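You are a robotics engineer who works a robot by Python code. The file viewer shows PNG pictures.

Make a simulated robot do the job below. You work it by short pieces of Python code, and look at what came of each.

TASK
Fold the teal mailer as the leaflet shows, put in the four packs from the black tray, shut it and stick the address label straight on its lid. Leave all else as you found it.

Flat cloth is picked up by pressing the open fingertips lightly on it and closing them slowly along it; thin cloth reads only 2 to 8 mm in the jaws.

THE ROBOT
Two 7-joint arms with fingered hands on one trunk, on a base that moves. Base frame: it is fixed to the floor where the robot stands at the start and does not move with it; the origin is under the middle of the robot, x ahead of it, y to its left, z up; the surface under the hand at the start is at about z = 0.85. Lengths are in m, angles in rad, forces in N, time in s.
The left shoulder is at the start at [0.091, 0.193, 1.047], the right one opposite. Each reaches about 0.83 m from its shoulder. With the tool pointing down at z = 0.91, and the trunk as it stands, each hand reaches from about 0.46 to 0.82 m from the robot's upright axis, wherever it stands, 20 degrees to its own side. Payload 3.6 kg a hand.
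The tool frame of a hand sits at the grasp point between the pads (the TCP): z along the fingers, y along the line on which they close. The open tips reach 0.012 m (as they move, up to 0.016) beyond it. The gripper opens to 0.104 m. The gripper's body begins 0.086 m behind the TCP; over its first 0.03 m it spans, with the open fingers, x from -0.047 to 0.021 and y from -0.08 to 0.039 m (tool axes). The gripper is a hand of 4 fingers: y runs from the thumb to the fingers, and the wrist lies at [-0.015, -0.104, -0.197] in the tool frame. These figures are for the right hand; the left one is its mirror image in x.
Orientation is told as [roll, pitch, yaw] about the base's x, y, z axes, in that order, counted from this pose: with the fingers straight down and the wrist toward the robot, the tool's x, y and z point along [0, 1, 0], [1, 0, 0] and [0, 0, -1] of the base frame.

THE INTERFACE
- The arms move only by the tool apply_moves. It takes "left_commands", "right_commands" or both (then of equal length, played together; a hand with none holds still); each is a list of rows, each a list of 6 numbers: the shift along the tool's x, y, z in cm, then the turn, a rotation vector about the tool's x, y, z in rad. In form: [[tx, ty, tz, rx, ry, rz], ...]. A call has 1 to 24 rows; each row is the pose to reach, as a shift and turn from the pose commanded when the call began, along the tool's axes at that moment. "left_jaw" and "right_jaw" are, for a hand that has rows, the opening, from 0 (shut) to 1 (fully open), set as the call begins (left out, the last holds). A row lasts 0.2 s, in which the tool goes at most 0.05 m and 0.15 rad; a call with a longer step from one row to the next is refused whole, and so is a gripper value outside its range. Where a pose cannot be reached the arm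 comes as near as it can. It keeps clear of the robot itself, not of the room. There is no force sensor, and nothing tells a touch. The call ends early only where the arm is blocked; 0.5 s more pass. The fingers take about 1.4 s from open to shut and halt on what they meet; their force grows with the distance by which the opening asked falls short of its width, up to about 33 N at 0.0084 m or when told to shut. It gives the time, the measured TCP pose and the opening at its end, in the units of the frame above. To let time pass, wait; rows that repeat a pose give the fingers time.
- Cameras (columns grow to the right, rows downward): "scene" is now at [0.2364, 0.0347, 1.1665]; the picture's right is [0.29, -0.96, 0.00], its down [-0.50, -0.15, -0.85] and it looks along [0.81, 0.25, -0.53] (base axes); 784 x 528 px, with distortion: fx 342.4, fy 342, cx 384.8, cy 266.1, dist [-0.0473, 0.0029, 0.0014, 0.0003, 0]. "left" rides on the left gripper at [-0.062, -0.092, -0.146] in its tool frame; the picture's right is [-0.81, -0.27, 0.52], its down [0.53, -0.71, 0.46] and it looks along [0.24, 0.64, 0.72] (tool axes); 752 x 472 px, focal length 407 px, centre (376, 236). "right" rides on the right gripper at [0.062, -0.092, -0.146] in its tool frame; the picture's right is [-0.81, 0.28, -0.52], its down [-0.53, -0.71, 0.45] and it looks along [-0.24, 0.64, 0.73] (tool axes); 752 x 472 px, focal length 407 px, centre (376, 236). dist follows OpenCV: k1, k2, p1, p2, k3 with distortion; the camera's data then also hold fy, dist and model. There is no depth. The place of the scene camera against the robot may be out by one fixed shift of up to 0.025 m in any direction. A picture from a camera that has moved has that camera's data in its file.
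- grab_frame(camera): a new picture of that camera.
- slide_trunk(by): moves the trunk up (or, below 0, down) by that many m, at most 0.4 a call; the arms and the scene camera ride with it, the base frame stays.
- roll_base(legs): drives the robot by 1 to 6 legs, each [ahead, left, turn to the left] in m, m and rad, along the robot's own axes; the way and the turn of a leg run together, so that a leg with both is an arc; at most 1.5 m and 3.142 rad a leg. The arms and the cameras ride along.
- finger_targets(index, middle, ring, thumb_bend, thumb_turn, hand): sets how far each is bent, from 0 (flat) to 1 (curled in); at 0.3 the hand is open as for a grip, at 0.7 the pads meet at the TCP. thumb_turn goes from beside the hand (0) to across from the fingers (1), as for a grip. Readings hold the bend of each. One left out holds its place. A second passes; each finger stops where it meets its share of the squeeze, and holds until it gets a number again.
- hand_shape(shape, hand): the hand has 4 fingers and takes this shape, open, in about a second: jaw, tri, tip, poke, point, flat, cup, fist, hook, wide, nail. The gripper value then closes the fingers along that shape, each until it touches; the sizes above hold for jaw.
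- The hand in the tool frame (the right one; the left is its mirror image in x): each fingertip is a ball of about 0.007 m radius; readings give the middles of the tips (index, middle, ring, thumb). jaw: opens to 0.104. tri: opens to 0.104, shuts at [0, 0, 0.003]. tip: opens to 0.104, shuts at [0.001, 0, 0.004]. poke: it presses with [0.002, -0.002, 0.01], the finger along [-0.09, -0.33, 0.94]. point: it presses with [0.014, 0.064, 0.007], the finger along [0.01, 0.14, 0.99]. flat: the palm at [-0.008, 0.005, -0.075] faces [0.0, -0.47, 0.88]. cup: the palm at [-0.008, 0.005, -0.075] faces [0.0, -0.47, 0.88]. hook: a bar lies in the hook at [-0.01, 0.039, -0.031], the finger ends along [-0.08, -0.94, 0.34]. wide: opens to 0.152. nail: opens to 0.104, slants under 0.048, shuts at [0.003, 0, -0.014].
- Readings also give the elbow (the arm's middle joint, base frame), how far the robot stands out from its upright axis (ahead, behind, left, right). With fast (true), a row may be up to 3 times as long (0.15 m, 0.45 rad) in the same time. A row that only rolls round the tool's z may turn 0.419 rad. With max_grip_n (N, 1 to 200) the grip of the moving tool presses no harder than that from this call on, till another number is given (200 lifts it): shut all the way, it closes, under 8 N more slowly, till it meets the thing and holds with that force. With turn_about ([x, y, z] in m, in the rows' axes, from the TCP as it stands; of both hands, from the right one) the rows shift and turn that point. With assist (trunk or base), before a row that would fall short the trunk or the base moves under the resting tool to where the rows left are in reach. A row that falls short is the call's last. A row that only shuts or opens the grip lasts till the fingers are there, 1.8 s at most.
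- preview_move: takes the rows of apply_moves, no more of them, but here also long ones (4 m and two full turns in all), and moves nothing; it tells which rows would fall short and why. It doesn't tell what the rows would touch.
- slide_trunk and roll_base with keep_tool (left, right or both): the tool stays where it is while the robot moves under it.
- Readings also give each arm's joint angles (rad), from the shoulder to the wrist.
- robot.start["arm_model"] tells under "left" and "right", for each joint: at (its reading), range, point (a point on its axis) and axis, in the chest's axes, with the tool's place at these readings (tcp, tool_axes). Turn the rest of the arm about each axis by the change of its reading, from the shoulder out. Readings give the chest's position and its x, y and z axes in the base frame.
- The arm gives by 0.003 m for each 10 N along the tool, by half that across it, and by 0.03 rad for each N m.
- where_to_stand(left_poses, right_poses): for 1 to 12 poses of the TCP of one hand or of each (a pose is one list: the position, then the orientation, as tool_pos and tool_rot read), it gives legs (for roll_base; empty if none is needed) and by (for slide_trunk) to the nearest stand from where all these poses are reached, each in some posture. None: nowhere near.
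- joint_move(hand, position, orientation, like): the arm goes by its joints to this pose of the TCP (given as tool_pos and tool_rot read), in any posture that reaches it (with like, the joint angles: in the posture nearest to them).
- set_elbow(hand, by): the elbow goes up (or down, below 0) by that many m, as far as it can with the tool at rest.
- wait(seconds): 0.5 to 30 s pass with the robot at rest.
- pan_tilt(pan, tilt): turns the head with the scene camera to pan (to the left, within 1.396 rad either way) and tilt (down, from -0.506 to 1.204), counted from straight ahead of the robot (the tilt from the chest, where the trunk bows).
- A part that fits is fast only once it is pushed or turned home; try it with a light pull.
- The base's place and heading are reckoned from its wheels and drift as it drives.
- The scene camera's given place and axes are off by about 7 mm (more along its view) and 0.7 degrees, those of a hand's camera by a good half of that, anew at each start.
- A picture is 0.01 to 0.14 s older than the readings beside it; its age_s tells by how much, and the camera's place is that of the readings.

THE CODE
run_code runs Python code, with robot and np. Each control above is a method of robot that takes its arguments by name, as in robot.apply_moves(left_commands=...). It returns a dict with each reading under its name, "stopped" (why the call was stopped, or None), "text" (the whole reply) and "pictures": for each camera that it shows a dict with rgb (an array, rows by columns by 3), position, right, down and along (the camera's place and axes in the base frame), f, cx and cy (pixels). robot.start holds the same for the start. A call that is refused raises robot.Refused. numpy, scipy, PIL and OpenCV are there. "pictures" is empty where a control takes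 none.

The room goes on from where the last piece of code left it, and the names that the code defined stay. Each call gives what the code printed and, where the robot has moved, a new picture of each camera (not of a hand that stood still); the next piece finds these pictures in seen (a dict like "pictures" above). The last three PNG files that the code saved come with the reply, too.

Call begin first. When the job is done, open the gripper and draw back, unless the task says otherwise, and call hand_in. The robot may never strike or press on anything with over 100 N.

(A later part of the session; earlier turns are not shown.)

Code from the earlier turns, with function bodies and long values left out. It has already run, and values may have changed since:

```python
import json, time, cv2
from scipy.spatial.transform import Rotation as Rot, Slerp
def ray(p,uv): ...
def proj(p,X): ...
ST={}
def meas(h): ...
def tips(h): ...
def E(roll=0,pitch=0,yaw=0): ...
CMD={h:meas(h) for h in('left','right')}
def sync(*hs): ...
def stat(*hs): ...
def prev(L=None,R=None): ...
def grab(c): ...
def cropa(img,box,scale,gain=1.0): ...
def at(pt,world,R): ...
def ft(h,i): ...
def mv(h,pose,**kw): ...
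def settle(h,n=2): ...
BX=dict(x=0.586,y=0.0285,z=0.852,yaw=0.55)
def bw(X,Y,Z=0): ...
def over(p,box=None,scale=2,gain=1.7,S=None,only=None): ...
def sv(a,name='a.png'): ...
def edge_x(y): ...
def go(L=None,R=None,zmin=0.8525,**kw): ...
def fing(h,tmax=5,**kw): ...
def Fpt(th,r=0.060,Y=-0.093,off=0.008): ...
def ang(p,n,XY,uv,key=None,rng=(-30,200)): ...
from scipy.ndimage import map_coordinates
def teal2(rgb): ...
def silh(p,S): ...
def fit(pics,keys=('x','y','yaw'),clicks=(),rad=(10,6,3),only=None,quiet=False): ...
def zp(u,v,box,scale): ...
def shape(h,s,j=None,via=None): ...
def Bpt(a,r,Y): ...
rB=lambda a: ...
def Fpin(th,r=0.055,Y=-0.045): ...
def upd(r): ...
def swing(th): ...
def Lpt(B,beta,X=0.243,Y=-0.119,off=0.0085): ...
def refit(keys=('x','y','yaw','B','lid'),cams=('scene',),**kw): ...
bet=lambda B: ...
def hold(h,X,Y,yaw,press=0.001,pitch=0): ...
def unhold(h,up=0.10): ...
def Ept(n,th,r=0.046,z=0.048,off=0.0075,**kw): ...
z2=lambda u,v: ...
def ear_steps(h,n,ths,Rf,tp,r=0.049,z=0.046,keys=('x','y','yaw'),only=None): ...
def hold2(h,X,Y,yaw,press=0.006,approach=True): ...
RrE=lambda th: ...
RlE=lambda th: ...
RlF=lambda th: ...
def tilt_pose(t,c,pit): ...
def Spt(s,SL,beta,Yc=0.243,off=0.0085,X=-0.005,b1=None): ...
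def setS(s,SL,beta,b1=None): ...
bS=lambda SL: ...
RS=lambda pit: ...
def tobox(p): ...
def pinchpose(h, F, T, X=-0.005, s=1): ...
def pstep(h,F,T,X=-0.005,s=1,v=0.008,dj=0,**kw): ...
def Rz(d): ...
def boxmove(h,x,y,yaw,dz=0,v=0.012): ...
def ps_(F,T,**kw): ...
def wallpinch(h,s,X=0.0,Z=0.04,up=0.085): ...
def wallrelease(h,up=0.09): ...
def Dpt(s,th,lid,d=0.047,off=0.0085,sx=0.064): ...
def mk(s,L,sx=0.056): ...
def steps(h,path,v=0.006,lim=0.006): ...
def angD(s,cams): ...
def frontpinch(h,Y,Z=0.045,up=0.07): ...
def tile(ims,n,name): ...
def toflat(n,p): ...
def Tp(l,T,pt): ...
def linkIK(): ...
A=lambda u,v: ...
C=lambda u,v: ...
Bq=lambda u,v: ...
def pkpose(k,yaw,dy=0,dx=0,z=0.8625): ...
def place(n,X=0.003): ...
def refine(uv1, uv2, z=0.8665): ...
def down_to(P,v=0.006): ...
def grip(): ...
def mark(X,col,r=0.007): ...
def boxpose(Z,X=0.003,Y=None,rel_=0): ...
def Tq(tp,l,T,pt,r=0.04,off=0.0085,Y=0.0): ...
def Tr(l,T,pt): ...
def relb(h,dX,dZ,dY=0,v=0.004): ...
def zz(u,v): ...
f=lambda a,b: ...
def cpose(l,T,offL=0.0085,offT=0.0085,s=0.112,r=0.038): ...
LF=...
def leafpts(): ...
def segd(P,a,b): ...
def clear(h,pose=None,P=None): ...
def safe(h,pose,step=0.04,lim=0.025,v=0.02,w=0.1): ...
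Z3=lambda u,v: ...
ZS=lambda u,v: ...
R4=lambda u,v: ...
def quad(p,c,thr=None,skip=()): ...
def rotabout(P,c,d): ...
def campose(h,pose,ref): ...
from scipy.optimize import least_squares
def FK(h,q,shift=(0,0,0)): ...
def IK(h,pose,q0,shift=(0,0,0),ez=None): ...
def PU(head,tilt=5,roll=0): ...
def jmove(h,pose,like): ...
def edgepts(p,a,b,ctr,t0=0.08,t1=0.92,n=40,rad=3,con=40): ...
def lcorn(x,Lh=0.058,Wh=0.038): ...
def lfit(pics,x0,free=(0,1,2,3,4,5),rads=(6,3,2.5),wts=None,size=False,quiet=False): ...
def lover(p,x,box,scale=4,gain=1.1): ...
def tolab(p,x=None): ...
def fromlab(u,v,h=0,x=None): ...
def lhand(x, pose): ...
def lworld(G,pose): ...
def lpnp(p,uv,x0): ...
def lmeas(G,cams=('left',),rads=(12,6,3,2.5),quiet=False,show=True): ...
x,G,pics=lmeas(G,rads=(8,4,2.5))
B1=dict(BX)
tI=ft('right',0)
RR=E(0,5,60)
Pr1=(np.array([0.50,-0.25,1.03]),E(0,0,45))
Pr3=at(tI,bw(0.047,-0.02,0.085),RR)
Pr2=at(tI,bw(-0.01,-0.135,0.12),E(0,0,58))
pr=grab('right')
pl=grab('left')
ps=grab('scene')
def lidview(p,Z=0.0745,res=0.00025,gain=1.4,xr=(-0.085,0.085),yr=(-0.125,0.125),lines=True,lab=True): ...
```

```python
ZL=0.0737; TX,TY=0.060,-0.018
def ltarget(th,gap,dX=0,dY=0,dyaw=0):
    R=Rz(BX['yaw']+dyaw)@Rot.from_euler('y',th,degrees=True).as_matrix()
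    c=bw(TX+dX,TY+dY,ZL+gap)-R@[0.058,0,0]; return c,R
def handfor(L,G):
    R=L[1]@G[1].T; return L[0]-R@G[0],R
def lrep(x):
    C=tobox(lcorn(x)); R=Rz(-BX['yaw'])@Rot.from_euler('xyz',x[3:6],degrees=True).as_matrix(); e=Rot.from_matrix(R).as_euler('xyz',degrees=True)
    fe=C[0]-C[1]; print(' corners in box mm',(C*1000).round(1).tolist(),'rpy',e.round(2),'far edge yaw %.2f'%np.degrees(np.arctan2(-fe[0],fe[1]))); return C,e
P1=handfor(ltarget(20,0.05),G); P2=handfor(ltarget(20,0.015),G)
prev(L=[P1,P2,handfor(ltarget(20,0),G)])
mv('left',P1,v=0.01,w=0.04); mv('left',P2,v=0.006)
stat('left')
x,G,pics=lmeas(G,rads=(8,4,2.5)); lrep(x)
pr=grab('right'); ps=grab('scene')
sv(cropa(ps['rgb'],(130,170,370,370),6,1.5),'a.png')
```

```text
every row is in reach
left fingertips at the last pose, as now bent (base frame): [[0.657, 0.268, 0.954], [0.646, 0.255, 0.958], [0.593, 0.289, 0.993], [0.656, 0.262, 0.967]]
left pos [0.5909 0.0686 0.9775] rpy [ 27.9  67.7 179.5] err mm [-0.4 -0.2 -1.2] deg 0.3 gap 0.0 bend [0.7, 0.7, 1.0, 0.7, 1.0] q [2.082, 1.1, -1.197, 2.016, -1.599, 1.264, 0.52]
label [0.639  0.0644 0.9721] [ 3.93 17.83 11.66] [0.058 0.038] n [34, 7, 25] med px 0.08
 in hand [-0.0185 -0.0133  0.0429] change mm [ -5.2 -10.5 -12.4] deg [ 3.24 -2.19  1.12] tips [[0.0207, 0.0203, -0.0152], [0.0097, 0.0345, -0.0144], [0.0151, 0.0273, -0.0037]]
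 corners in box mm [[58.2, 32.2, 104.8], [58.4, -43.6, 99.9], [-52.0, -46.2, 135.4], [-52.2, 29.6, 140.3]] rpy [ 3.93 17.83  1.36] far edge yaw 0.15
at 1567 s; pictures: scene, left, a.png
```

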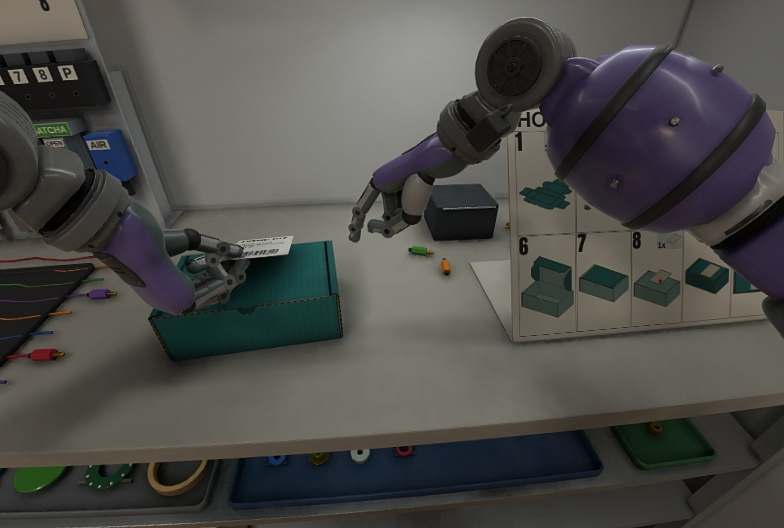

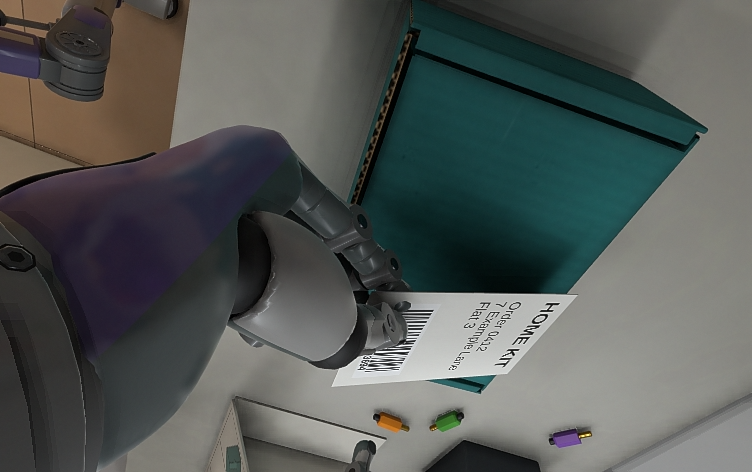

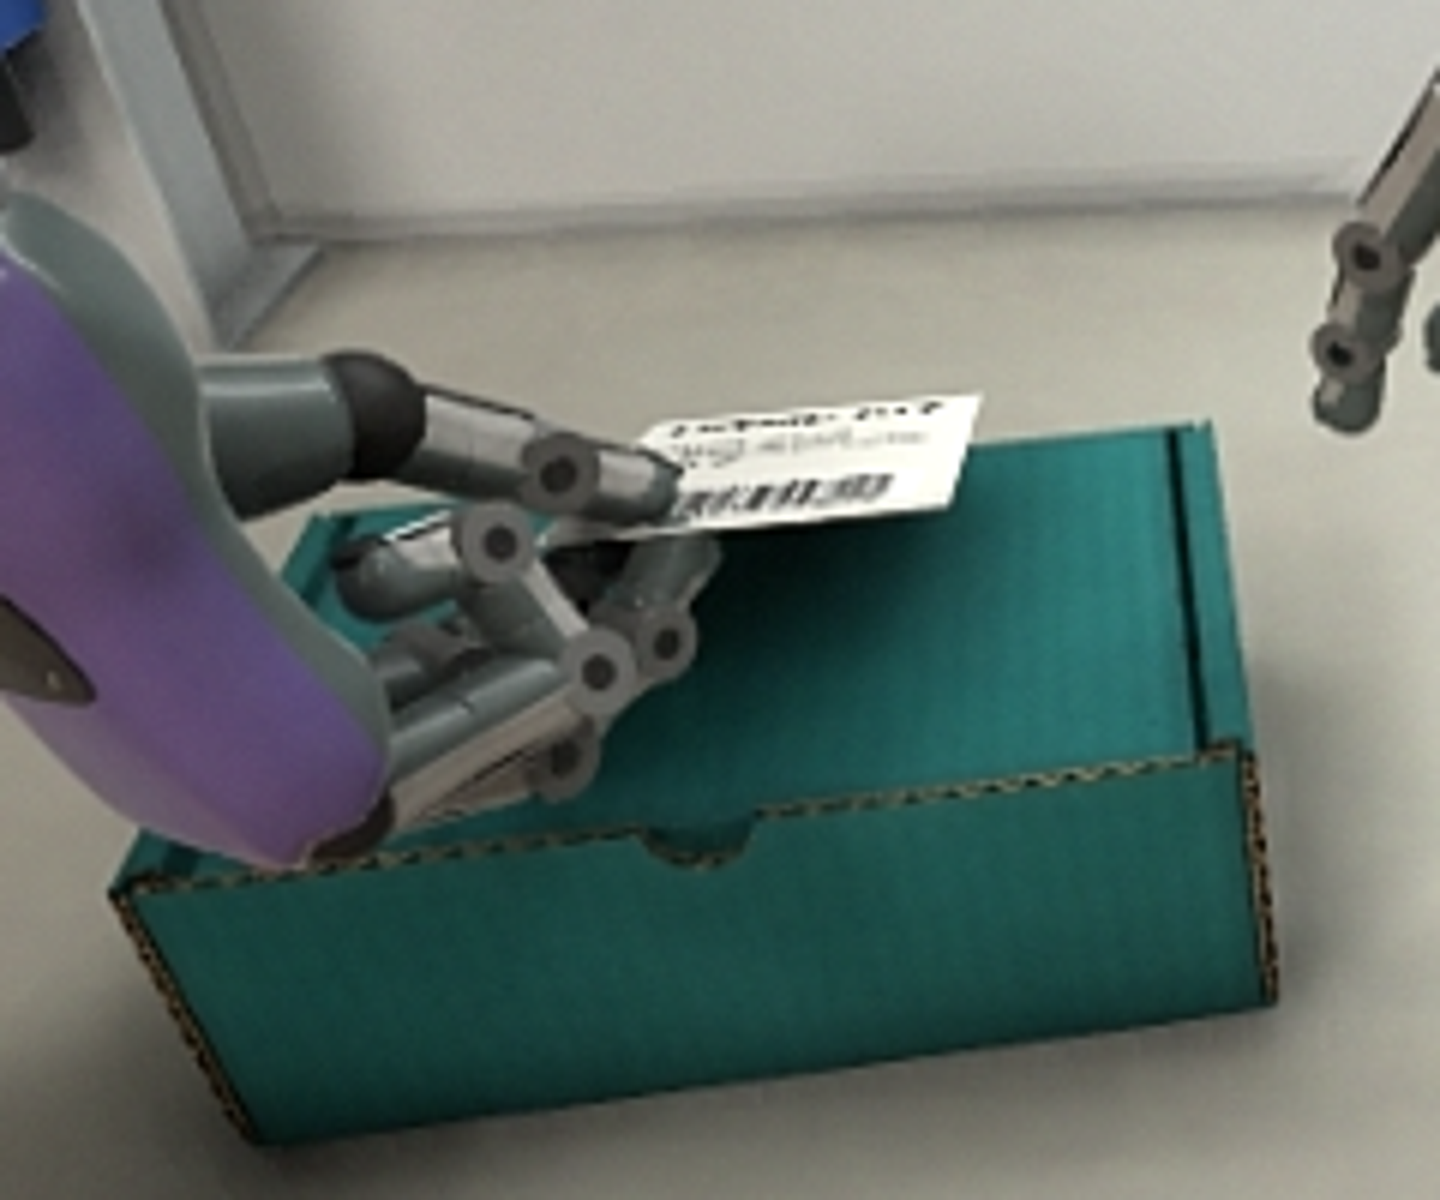

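```python
from scipy.ndimage import gaussian_filter1d
def edgepts(p,a,b,ctr,t0=0.05,t1=0.95,n=40,rad=3,con=14):
    g=p['rgb'].astype(float).mean(2); a,b=np.array(a,float),np.array(b,float); d=(b-a)/np.linalg.norm(b-a); nn=np.array([d[1],-d[0]]); nn*=np.sign((a-ctr)@nn); pts=[]
    ref=np.percentile(g[max(0,int(ctr[1])-8):int(ctr[1])+8,max(0,int(ctr[0])-8):int(ctr[0])+8],70) if 0<ctr[1]<g.shape[0] and 0<ctr[0]<g.shape[1] else 180
    for t in np.linspace(t0,t1,n):
        q=a+(b-a)*t; ss=np.arange(-rad-1,rad+1.01,0.25)
        if not(5<q[0]<g.shape[1]-5 and 5<q[1]<g.shape[0]-5): continue
        pr=np.mean([map_coordinates(g,[q[1]+ss*nn[1]+k*d[1],q[0]+ss*nn[0]+k*d[0]],order=1) for k in(-1,0,1)],0)
        df=-gaussian_filter1d(pr,2.5,order=1); 
        # outermost strong falling step whose inner side is bright
        cand=[j for j in range(4,len(ss)-4) if df[j]>=df[j-1] and df[j]>df[j+1] and pr[max(0,j-7)]-pr[min(len(ss)-1,j+7)]>con and pr[max(0,j-7)]>0.62*ref]
        if not cand: continue
        j=cand[-1]; o=0.5*(df[j-1]-df[j+1])/(df[j-1]-2*df[j]+df[j+1]); pts.append(q+nn*(ss[j]+0.25*o))
    return np.array(pts).reshape(-1,2)
G=(np.array([-0.0133,-0.0028,0.0553]),handfor(ltarget(20,0.015),(G[0],G[1]))[1].T@ltarget(20,0.015)[1])
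G=(np.array([-0.0133,-0.0028,0.0553]),P2[1].T@ltarget(20,0.015)[1])
x,G,pics=lmeas(G,rads=(5,3,2.5)); lrep(x); pl=pics[0]
def ontool(h,p,uv,xx):
    P,R=meas(h); o=R.T@(p['position']-P); d=R.T@ray(p,[uv])[0]; return o+d*(xx-o[0])/d[0]
JD=ontool('left',pl,(395,264),-0.0165); JP=ontool('left',pl,(362,220),-0.0165); print(JD,JP)
def joints(pose):
    J=np.array([JD,JP,JD+[0.017,0,0],JP+[0.017,0,0],JD+[0.034,0,0],JP+[0.034,0,0]]); return (tobox(pose[0]+J@pose[1].T)*1000).round(1)
print(joints(meas('left')))
for th in(20,18,16): print(th,joints(handfor(ltarget(th,0),G))[:4].tolist())
sv(lover(pl,x,(300,180,620,440),5,1.2),'a.png')
```

```text
label [0.5749 0.1888 1.0484] [-46.73  33.85 -44.4 ] [0.058 0.038] n [5, 40] med px 0.10
 in hand [-0.086 -0.059 -0.094] change mm [ -72.7  -56.2 -149.3] deg [-29.47  20.87 -46.8 ] tips [[0.1804, 0.0749, -0.0567], [0.1835, 0.0907, -0.0647], [0.1781, 0.0886, -0.0521]]
 corners in box mm [[2.5, 115.1, 141.1], [-22.2, 59.9, 187.1], [-77.8, 138.5, 251.7], [-53.1, 193.7, 205.7]] rpy [-46.73  33.85 -54.7 ] far edge yaw -24.08
[-0.0165  0.0115 -0.0064] [-0.0165  0.0256 -0.0267]
[[-42.5  23.4 114. ]
 [-62.2  36.9 107.9]
 [-52.5  10.1 117.1]
 [-72.3  23.5 110.9]
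 [-62.6  -3.3 120.1]
 [-82.3  10.1 113.9]]
20 [[91.0, -44.9, -3.7], [70.6, -37.8, -15.5], [90.7, -59.7, -12.0], [70.3, -52.7, -23.9]]
18 [[93.7, -44.9, -2.6], [73.7, -37.8, -15.1], [93.7, -59.7, -10.9], [73.7, -52.7, -23.4]]
16 [[96.3, -44.9, -1.3], [76.8, -37.8, -14.6], [96.6, -59.7, -9.7], [77.1, -52.7, -22.9]]
at 1567 s; pictures: a.png
```

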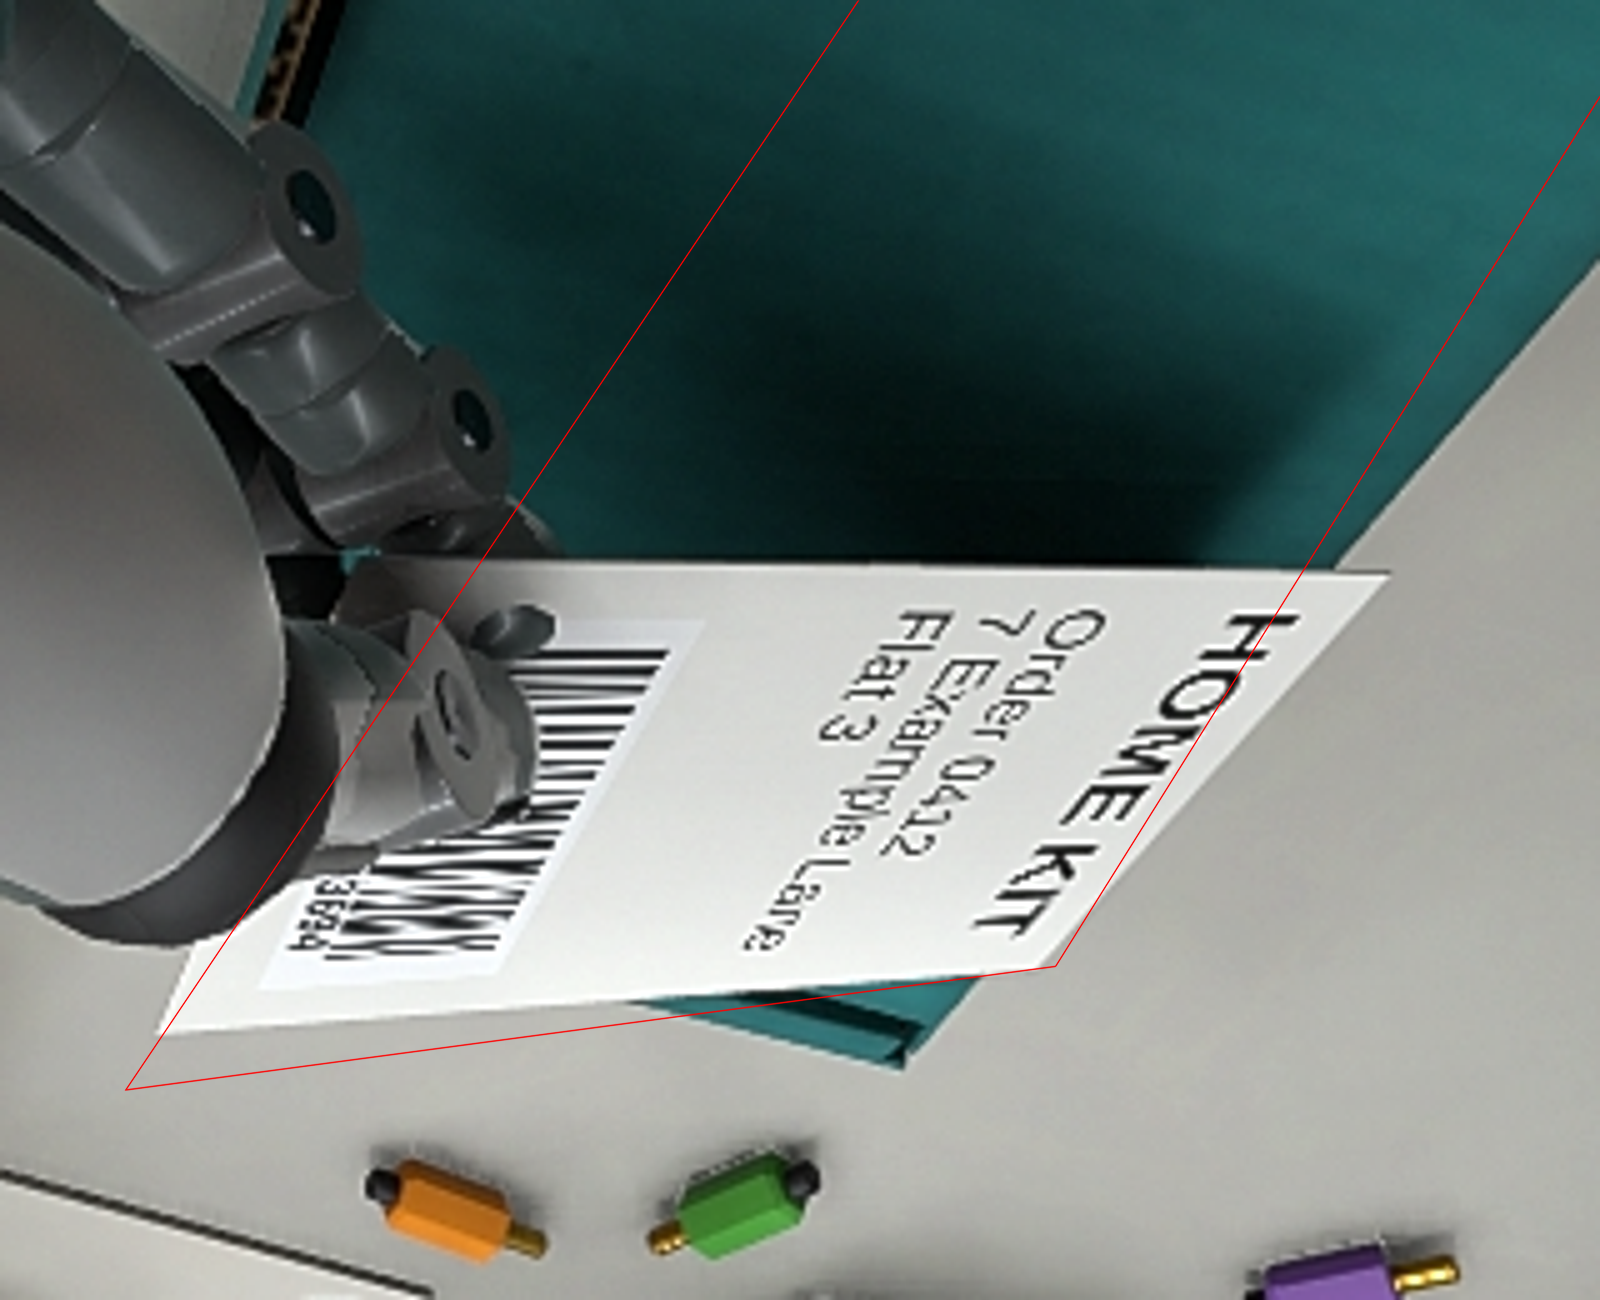

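```python
G0=(np.array([-0.0133,-0.0028,0.0553]),P2[1].T@ltarget(20,0.015)[1])
def ransac(pts,d0,tol=0.45,maxang=6):
    best=None
    for i in range(len(pts)):
        for j in range(i+3,len(pts),2):
            d=pts[j]-pts[i]; d/=np.linalg.norm(d)
            if abs(d@d0)<np.cos(np.radians(maxang)): continue
            m=np.abs((pts-pts[i])@[d[1],-d[0]])<tol
            if best is None or m.sum()>best.sum(): best=m
    return pts[best] if best is not None else pts[:0]
def lfit2(pics,x0,rads=(6,2.5),prior=True,free=(0,1,2,3,4,5),wts=None,minn=7,quiet=False):
    x=np.r_[np.array(x0,float)[:6],0.058,0.038]; x0=x.copy(); free=list(free); wts=wts or [1]*len(pics)
    for rad in rads:
        obs=[]
        for p,w in zip(pics,wts):
            c=proj(p,lcorn(x))
            for i in range(4):
                a,b=c[i],c[(i+1)%4]; e=edgepts(p,a,b,c.mean(0),rad=rad,n=60,t0=0.02,t1=0.98)
                if len(e)>=minn: e=ransac(e,(b-a)/np.linalg.norm(b-a))
                if len(e)>=minn: obs.append((p,i,ray(p,e),w))
        def f(v):
            y=x.copy(); y[free]=v; C=lcorn(y); r=[]
            for p,i,d,w in obs:
                n=np.cross(C[i]-p['position'],C[(i+1)%4]-p['position']); n/=np.linalg.norm(n); r+=list(w*(d@n)/np.linalg.norm(d,axis=1)*p['f'])
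            if prior: r+=list((fromlab(0.01,0.0155,0,y)-fromlab(0.01,0.0155,0,x0))/0.002*0.3)
            return np.array(r)
        s=least_squares(f,x[free],loss='soft_l1',f_scale=0.3,x_scale=np.array([1e-3]*3+[1]*3)[free]); x[free]=s.x
    if not quiet: print('label',x[:3].round(4),x[3:6].round(2),'n',[(o[1],len(o[2])) for o in obs],'med px %.2f'%np.median(np.abs(s.fun)))
    return x
def lmeas(G,cams=('left',),rads=(7,2.5),**kw):
    pics=[grab(c) for c in cams]; x=lfit2(pics,lworld(G,meas('left')),rads=rads,**kw); Gn=lhand(x,meas('left'))
    print(' in hand',Gn[0].round(4),'change mm',((Gn[0]-G[0])*1000).round(1),'deg',Rot.from_matrix(G[1].T@Gn[1]).as_euler('xyz',degrees=True).round(2),'tips',(tolab(tips('left')[[0,1,3]],x)*1000).round(1).tolist())
    lrep(x); return x,Gn,pics
x,G,pics=lmeas(G0); pl=pics[0]
for th in(20,18,17,16): print(th,joints(handfor(ltarget(th,0),G))[:4].tolist())
xr_=lfit2([pr],x,prior=False,free=(0,1,2)); lrep(xr_)
tile([lover(pl,x,(300,250,620,420),4,1.2),lover(pr,x,(150,0,470,200),4,1.2)],1,'a.png')
```

```text
label [0.6427 0.0526 0.9621] [ 0.5  18.52 10.64] n [(0, 60), (1, 60), (2, 11), (3, 51)] med px 0.08
 in hand [-0.0115 -0.0055  0.0549] change mm [ 1.8 -2.7 -0.4] deg [ 0.16 -1.52  0.15] tips [[16.0, 7.7, -5.8], [5.2, 22.1, -5.9], [10.4, 15.5, 5.2]]
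 corners in box mm [[59.6, 19.0, 92.0], [59.8, -57.0, 91.4], [-50.2, -57.7, 128.2], [-50.4, 18.3, 128.9]] rpy [ 0.5  18.52  0.34] far edge yaw 0.18
20 [[-41.5, 24.9, 98.3], [-61.3, 38.4, 92.5], [-51.5, 11.6, 101.7], [-71.3, 25.1, 95.9]]
18 [[-42.2, 24.9, 94.7], [-61.9, 38.4, 88.3], [-52.4, 11.6, 97.8], [-72.0, 25.1, 91.3]]
17 [[-42.6, 24.9, 92.9], [-62.1, 38.4, 86.1], [-52.8, 11.6, 95.8], [-72.3, 25.1, 89.0]]
16 [[-42.9, 24.9, 91.1], [-62.3, 38.4, 84.0], [-53.1, 11.6, 93.8], [-72.5, 25.1, 86.7]]
label [0.639  0.051  0.9656] [ 0.5  18.52 10.64] n [(0, 58), (1, 57), (2, 31), (3, 27)] med px 0.18
 corners in box mm [[55.6, 18.1, 95.5], [55.9, -57.9, 94.8], [-54.1, -58.6, 131.7], [-54.4, 17.4, 132.3]] rpy [ 0.5  18.52  0.34] far edge yaw 0.18
at 1567 s; pictures: a.png
```

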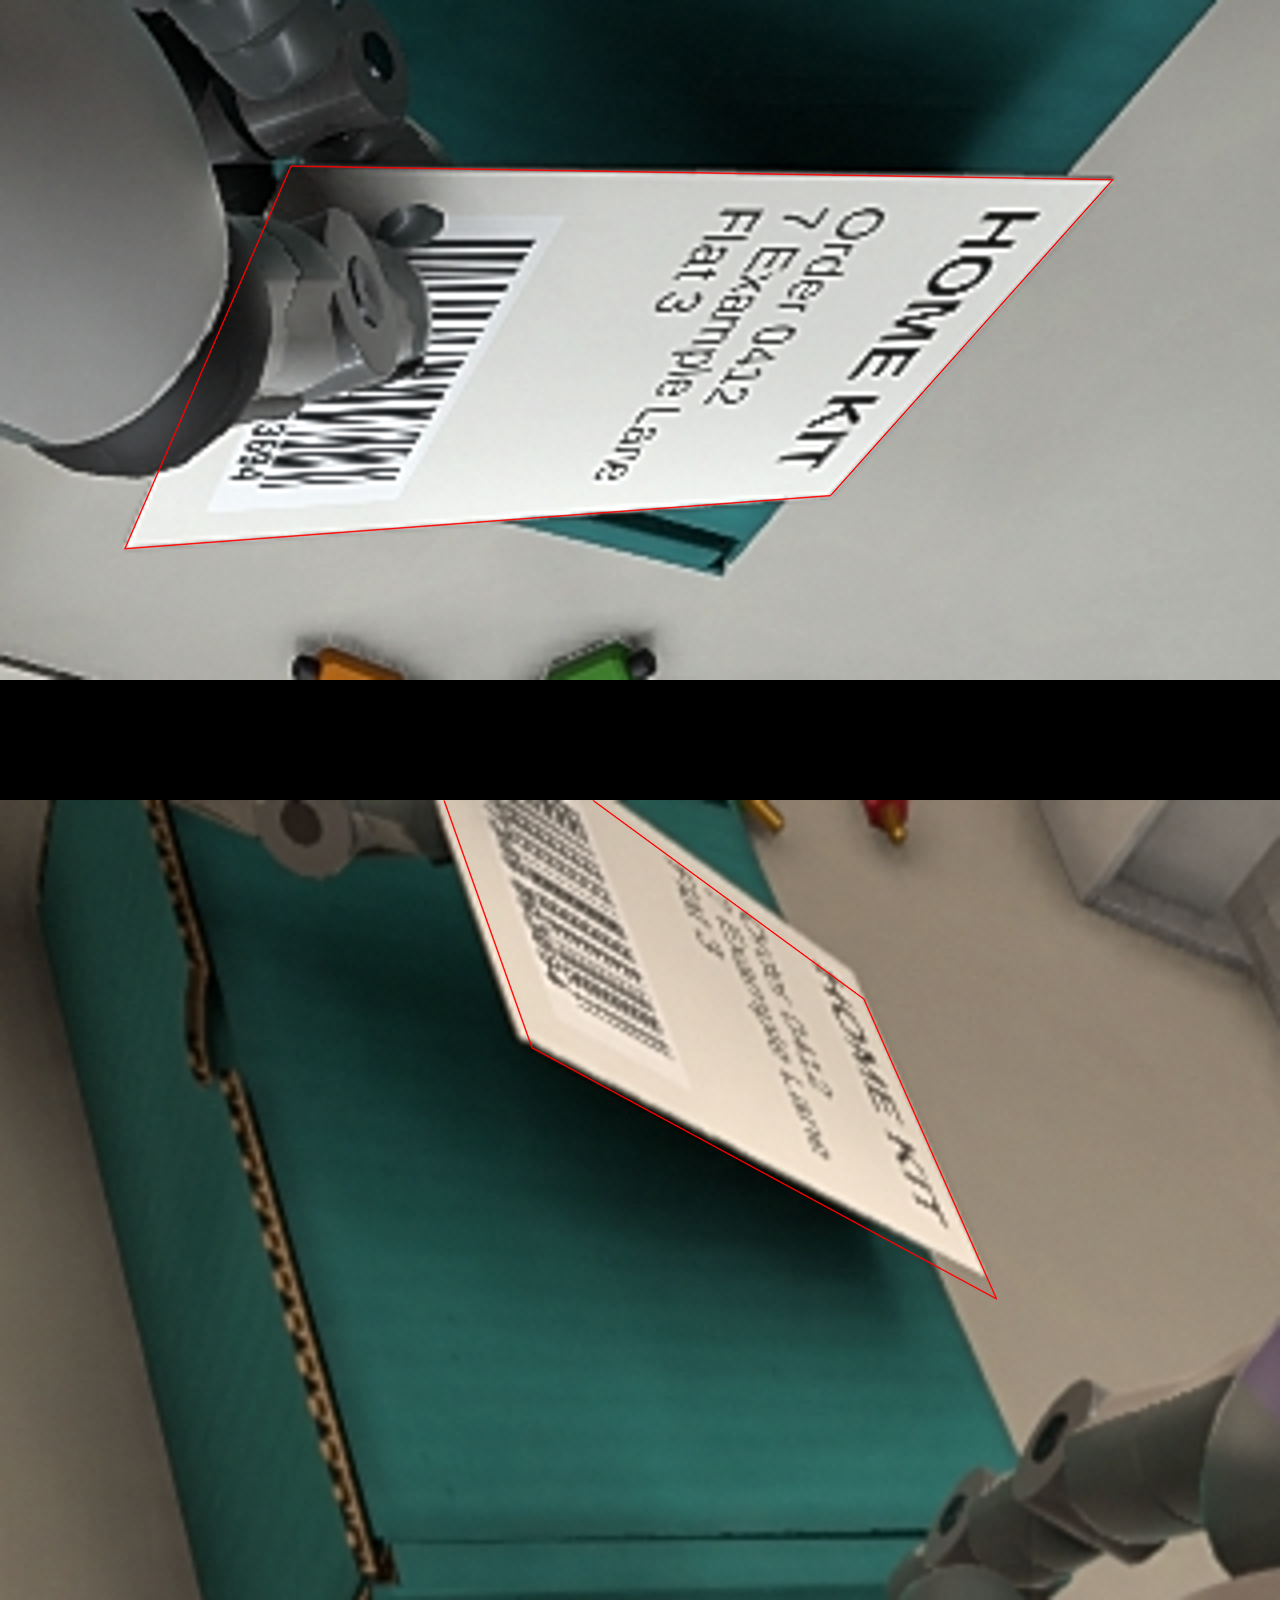

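```python
TH=17.5
sync('left')
mv('left',handfor(ltarget(TH,0.005),G),v=0.003,w=0.02)
upd(robot.wait(seconds=0.5))
stat('left')
x,G,pics=lmeas(G); pl=pics[0]; pr=grab('right')
print(joints(meas('left'))[:4].tolist())
xr_=lfit2([pr],x,prior=False,free=(0,1,2),rads=(5,2.5)); lrep(xr_)
tile([lidview(pl,Z=ZL,gain=1.1),lidview(pr,Z=ZL,gain=1.1)],1,'a.png')
sv(lover(pr,x,(150,0,470,220),5,1.3),'b.png')
```

```text
left pos [0.5922 0.0723 0.9627] rpy [  29.4   68.6 -179.5] err mm [1.8 2.1 0.3] deg 0.3 gap 0.0 bend [0.7, 0.7, 1.0, 0.7, 1.0] q [2.037, 1.124, -1.204, 2.035, -1.627, 1.204, 0.501]
label [0.6422 0.0532 0.9476] [-0.15 17.69  9.86] n [(0, 60), (1, 60), (2, 12), (3, 52)] med px 0.08
 in hand [-0.0084 -0.0041  0.0549] change mm [ 3.1  1.4 -0. ] deg [ 0.18  0.03 -0.24] tips [[17.8, 5.6, -4.4], [7.1, 20.0, -4.5], [12.3, 13.3, 6.6]]
 corners in box mm [[59.9, 18.9, 77.9], [59.3, -57.1, 78.1], [-51.2, -56.2, 113.3], [-50.7, 19.7, 113.1]] rpy [-0.15 17.69 -0.44] far edge yaw -0.40
[[-40.3, 26.7, 99.0], [-59.9, 40.1, 92.4], [-50.5, 13.4, 102.1], [-70.0, 26.8, 95.4]]
label [0.639  0.0519 0.951 ] [-0.15 17.69  9.86] n [(0, 58), (1, 59), (2, 42), (3, 37)] med px 0.18
 corners in box mm [[56.5, 18.3, 81.2], [55.9, -57.7, 81.4], [-54.6, -56.9, 116.7], [-54.0, 19.1, 116.5]] rpy [-0.15 17.69 -0.44] far edge yaw -0.40
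at 1569 s; pictures: scene, left, a.png, b.png
```

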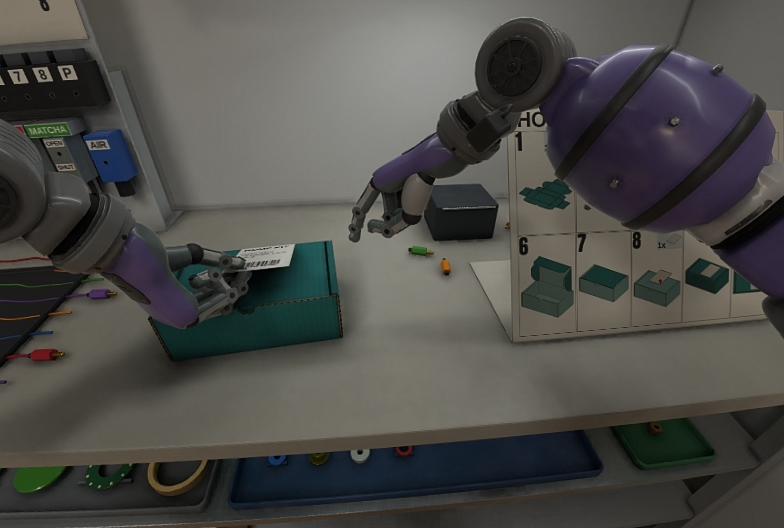

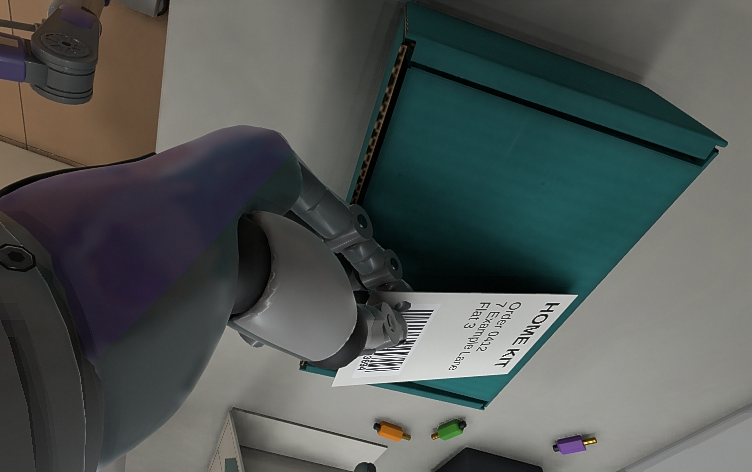

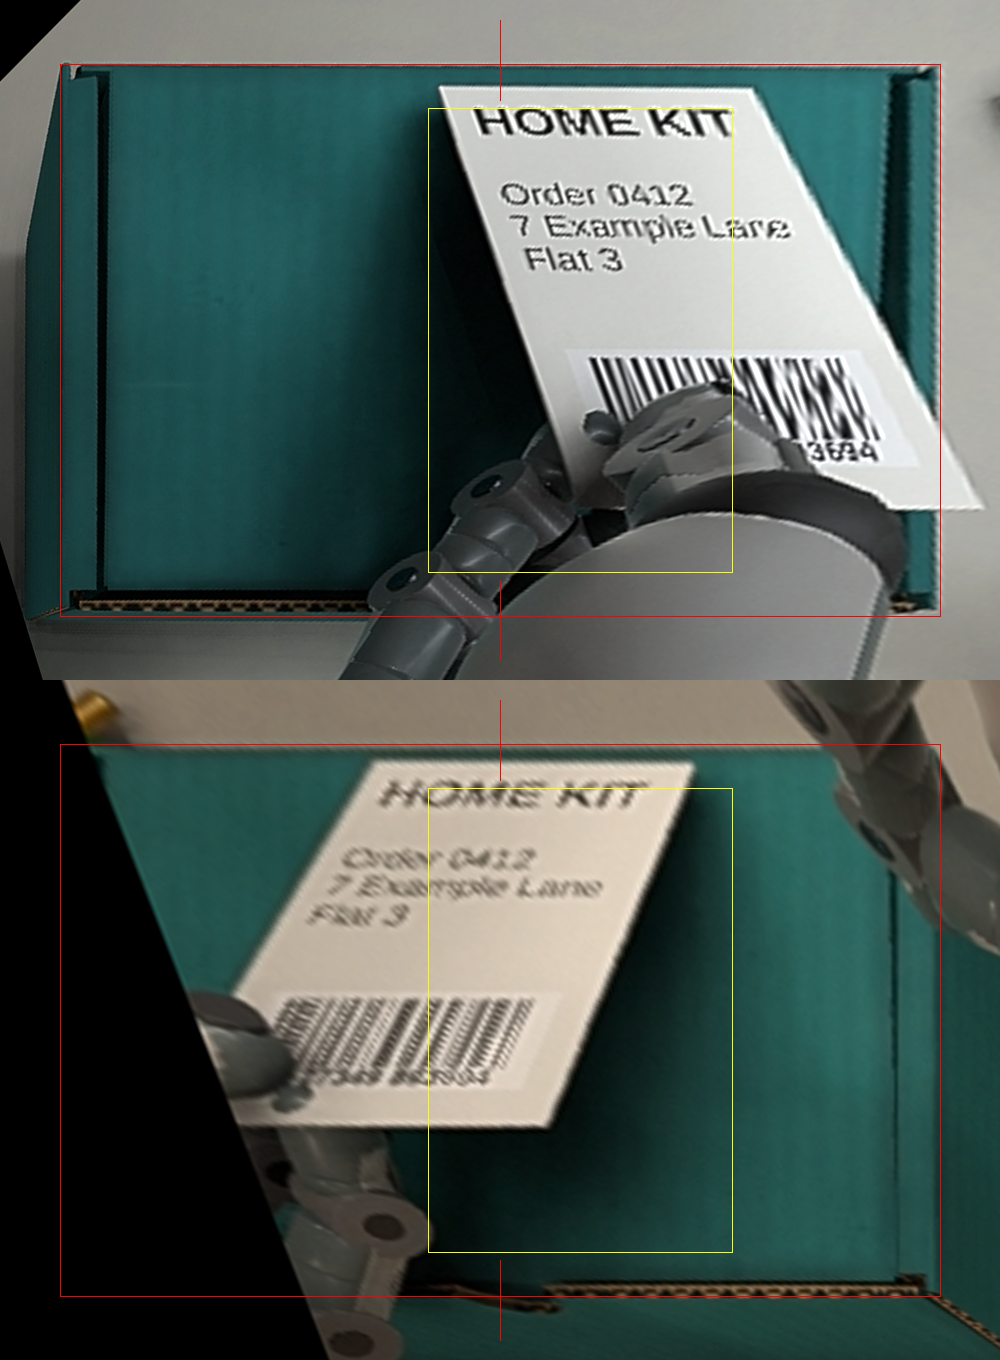

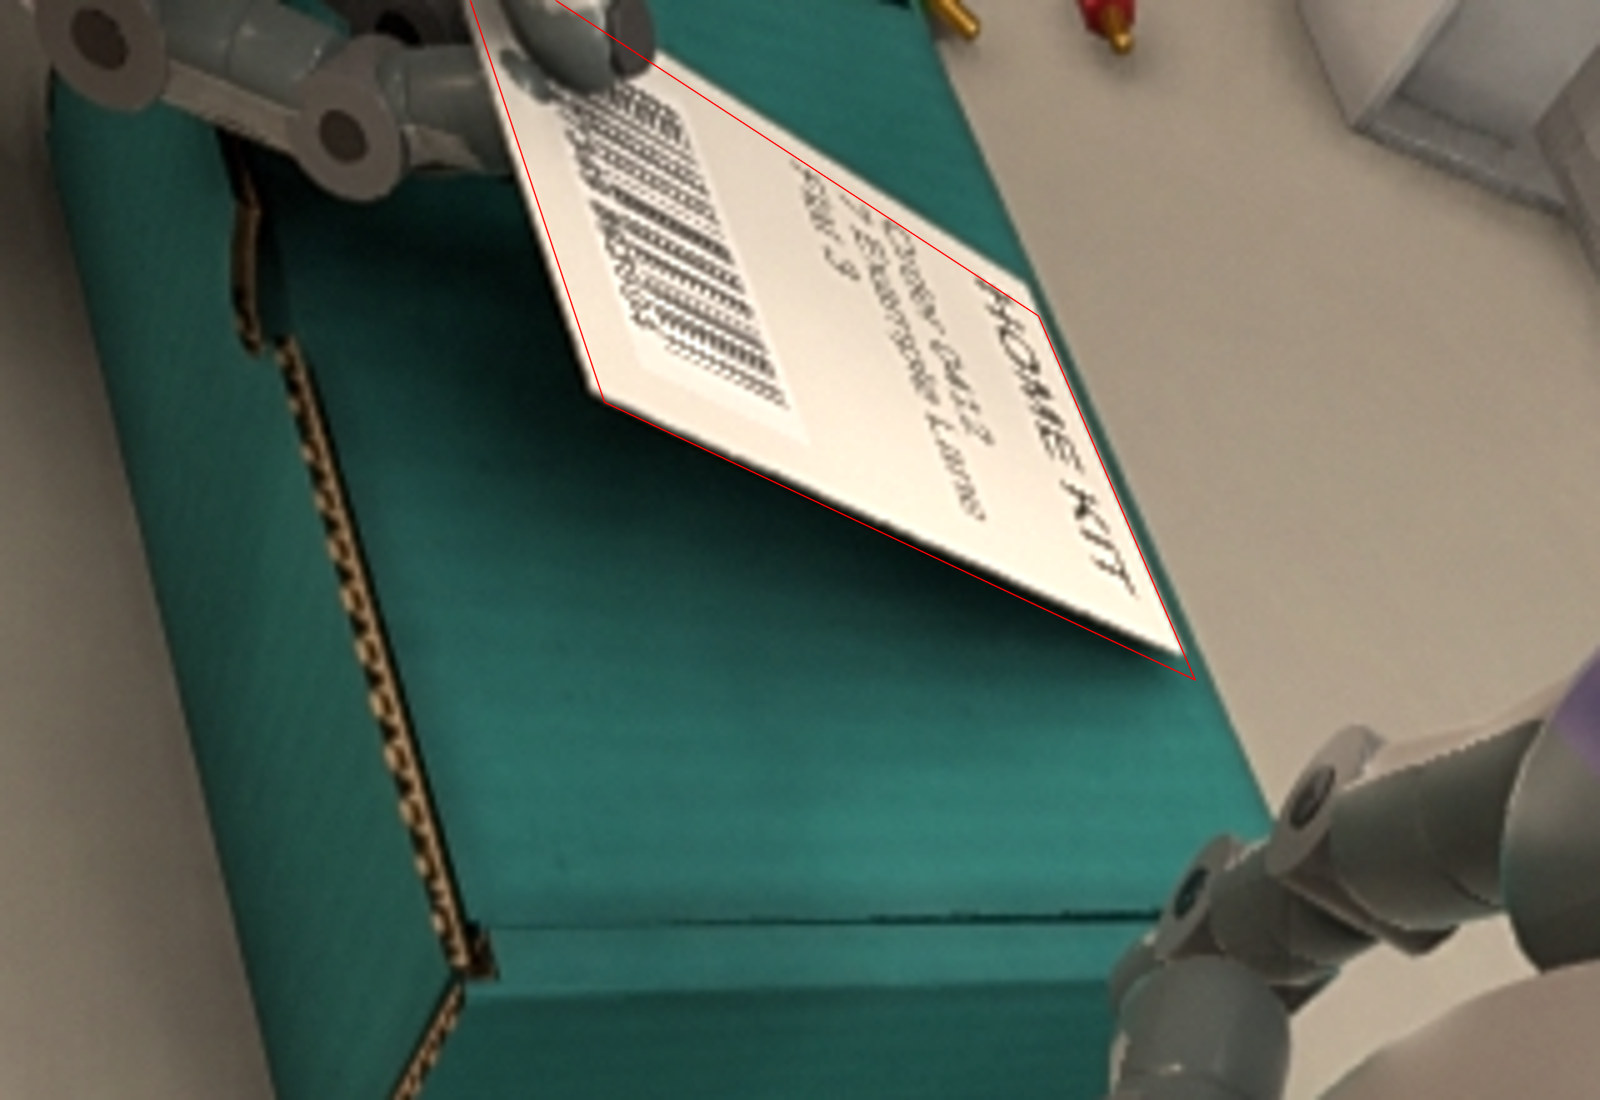

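```python
TX,TY=0.059,-0.020
tI=ft('right',0)
Ph1=at(tI,bw(0.03,-0.09,0.125),RR); Ph2=at(tI,bw(0.047,-0.02,0.112),RR)
ok=safe('right',Ph1,v=0.015) and safe('right',Ph2,v=0.01)
stat()
print((tobox(tips('right'))*1000).round(1))
x,G,pics=lmeas(G0); pl=pics[0]; pr=grab('right'); ps=grab('scene')
sv(cropa(ps['rgb'],(130,120,400,370),5,1.5),'a.png')
```

```text
right {'fore': np.float64(0.081), 'hand': np.float64(0.099), 'fing': np.float64(0.138), 'cam': np.float64(0.182)} elbow [ 0.415 -0.322  1.087] [ 2.21  0.16 -1.14  0.96  1.49 -1.41 -0.27]
right {'fore': np.float64(0.122), 'hand': np.float64(0.15), 'fing': np.float64(0.209), 'cam': np.float64(0.231)} elbow [ 0.409 -0.254  1.097] [ 2.23 -0.06 -1.18  0.73  1.48 -1.33 -0.29]
left pos [0.5922 0.0721 0.9629] rpy [  29.4   68.6 -179.6] err mm [1.8 1.9 0.5] deg 0.4 gap 0.0 bend [0.7, 0.7, 1.0, 0.7, 1.0] q [2.035, 1.124, -1.206, 2.035, -1.628, 1.203, 0.501]
right pos [ 0.6668 -0.0031  0.9677] rpy [ 0.1  4.9 59.6] err mm [ 1.2 -0.8 -1.7] deg 0.4 gap 0.0 bend [0.29, 1.0, 1.0, 0.98, 0.87] q [2.232, -0.056, -1.18, 0.728, 1.475, -1.333, -0.286]
[[ 48.4 -21.2 110.5]
 [ 23.8 -85.9 173. ]
 [ 34.3 -98.3 178.9]
 [ 26.1 -42.2 140.6]]
label [0.6421 0.0528 0.9476] [-0.56 18.04  9.81] n [(0, 60), (1, 60), (2, 12), (3, 54)] med px 0.09
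 in hand [-0.0083 -0.0038  0.0549] change mm [ 5.  -1.  -0.4] deg [-0.09 -1.14 -0.02] tips [[18.0, 6.8, -3.9], [7.3, 19.9, -4.4], [12.4, 13.2, 6.7]]
 corners in box mm [[59.5, 18.5, 77.3], [59.1, -57.5, 78.0], [-51.2, -56.6, 113.9], [-50.8, 19.4, 113.2]] rpy [-0.56 18.04 -0.49] far edge yaw -0.32
at 1573 s; pictures: scene, right, a.png
```

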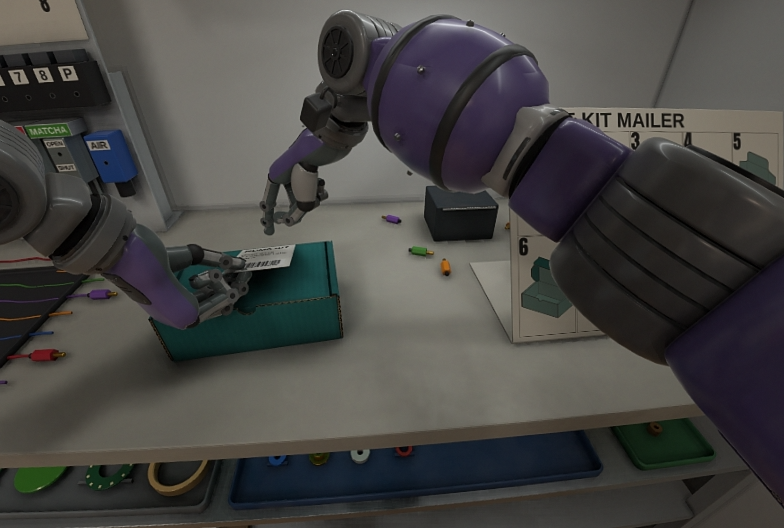

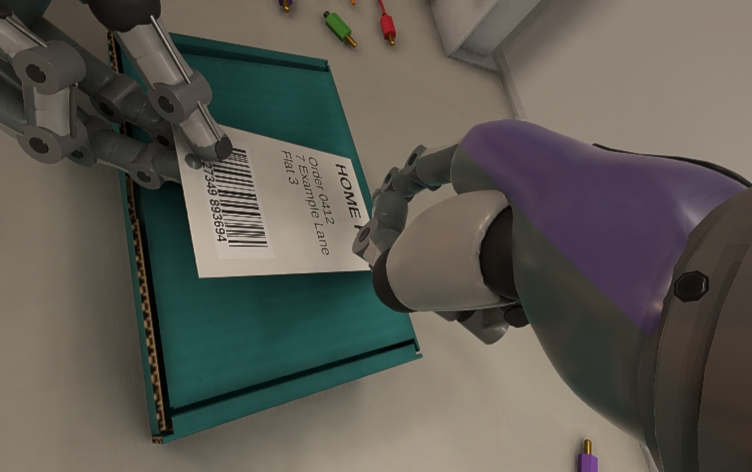

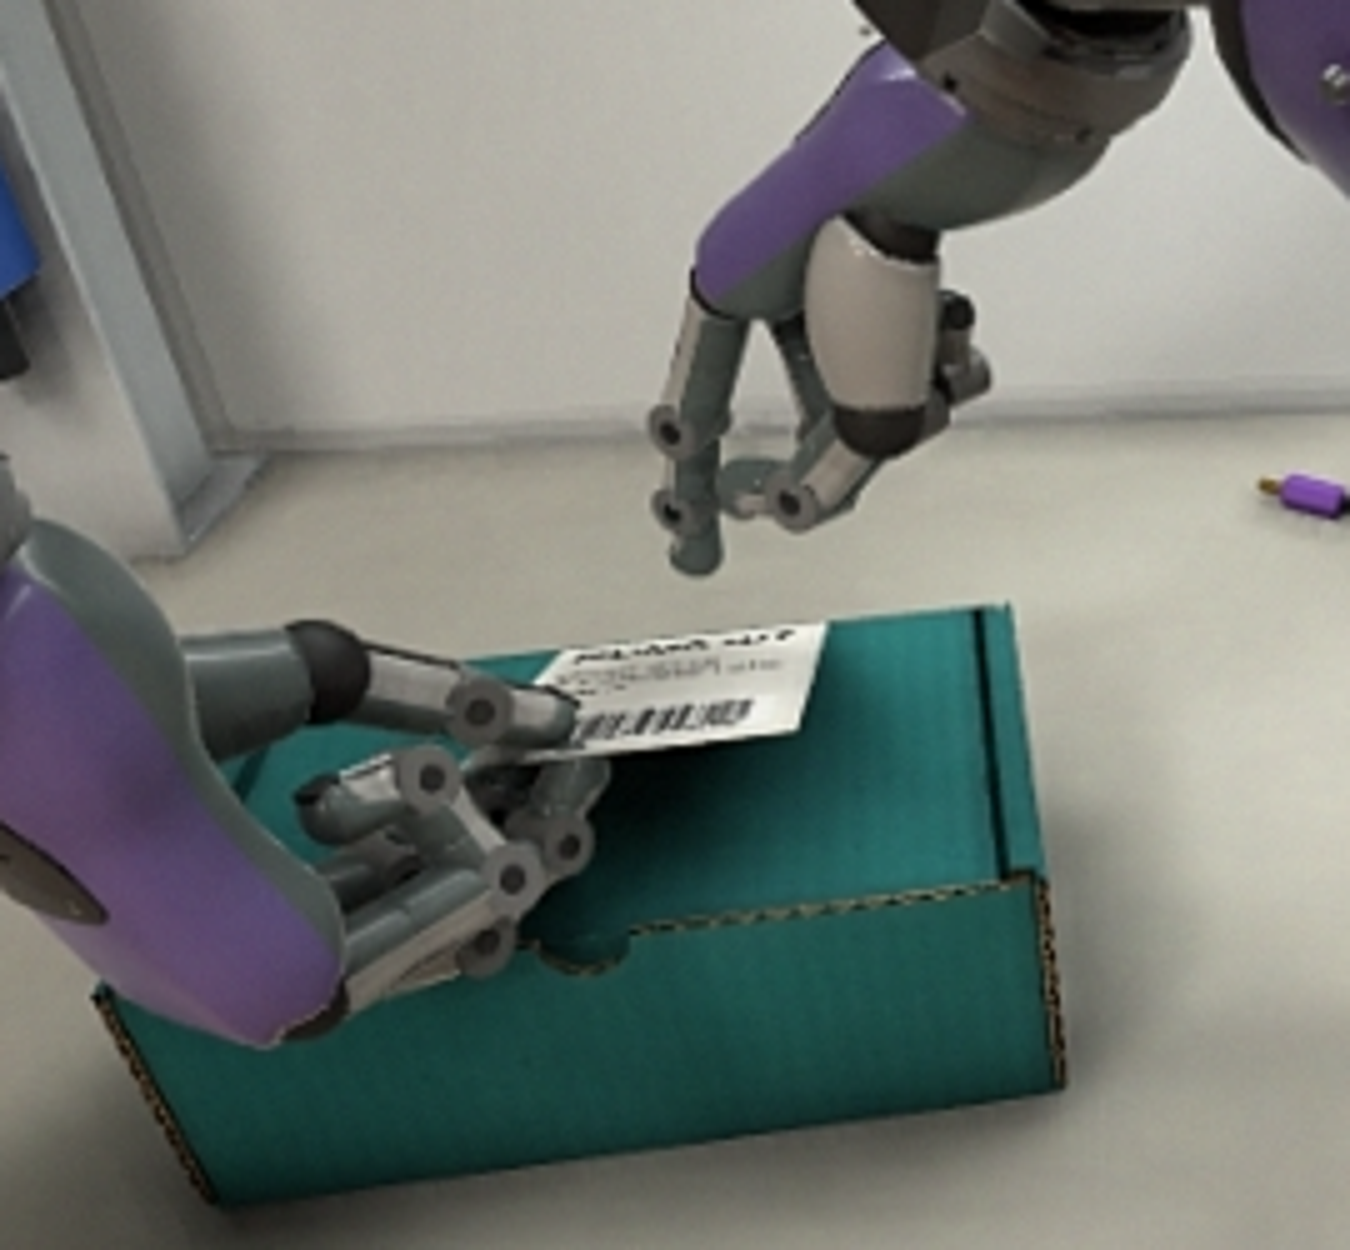

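```python
def ladj(dX=0,dY=0,dZ=0,dpit=0,dyaw=0,about=None,v=0.002):
    p,R=CMD['left']; c=p if about is None else about
    M=Rz(dyaw)@Rz(BX['yaw'])@Rot.from_euler('y',dpit,degrees=True).as_matrix()@Rz(-BX['yaw'])
    mv('left',(c+M@(p-c)+Rz(BX['yaw'])@[dX,dY,dZ],M@R),v=v,w=0.015); upd(robot.wait(seconds=0.5))
def look(name='a.png',Z=None):
    global x,G,pl,pr
    x,G,pics=lmeas(G); pl=pics[0]; pr=grab('right')
    tile([lidview(pl,Z=Z or ZL,gain=1.1),lidview(pr,Z=Z or ZL,gain=1.2)],1,name)
ladj(dY=-0.002,dZ=-0.003,dpit=1.2)
stat('left'); look()
print(joints(meas('left'))[:4].tolist())
```

```text
left pos [0.5912 0.0687 0.9599] rpy [  29.3   67.8 -179.6] err mm [0.4 0.5 0.5] deg 0.3 gap 0.0 bend [0.7, 0.71, 1.0, 0.7, 1.0] q [2.033, 1.114, -1.208, 2.028, -1.623, 1.211, 0.506]
label [0.6421 0.0506 0.9433] [-0.93 19.44  8.77] n [(0, 60), (1, 60), (2, 10), (3, 53)] med px 0.07
 in hand [-0.01   -0.0039  0.0555] change mm [-1.7 -0.1  0.6] deg [-0.19  0.58 -1.08] tips [[15.9, 8.5, -4.3], [4.1, 20.9, -5.2], [10.0, 15.1, 6.5]]
 corners in box mm [[59.3, 15.3, 71.5], [57.6, -60.6, 72.6], [-51.7, -57.7, 111.2], [-50.1, 18.3, 110.1]] rpy [-0.93 19.44 -1.53] far edge yaw -1.22
[[-42.1, 23.3, 96.3], [-61.7, 36.8, 90.0], [-52.2, 10.1, 99.4], [-71.9, 23.6, 93.1]]
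at 1575 s; pictures: scene, a.png
```

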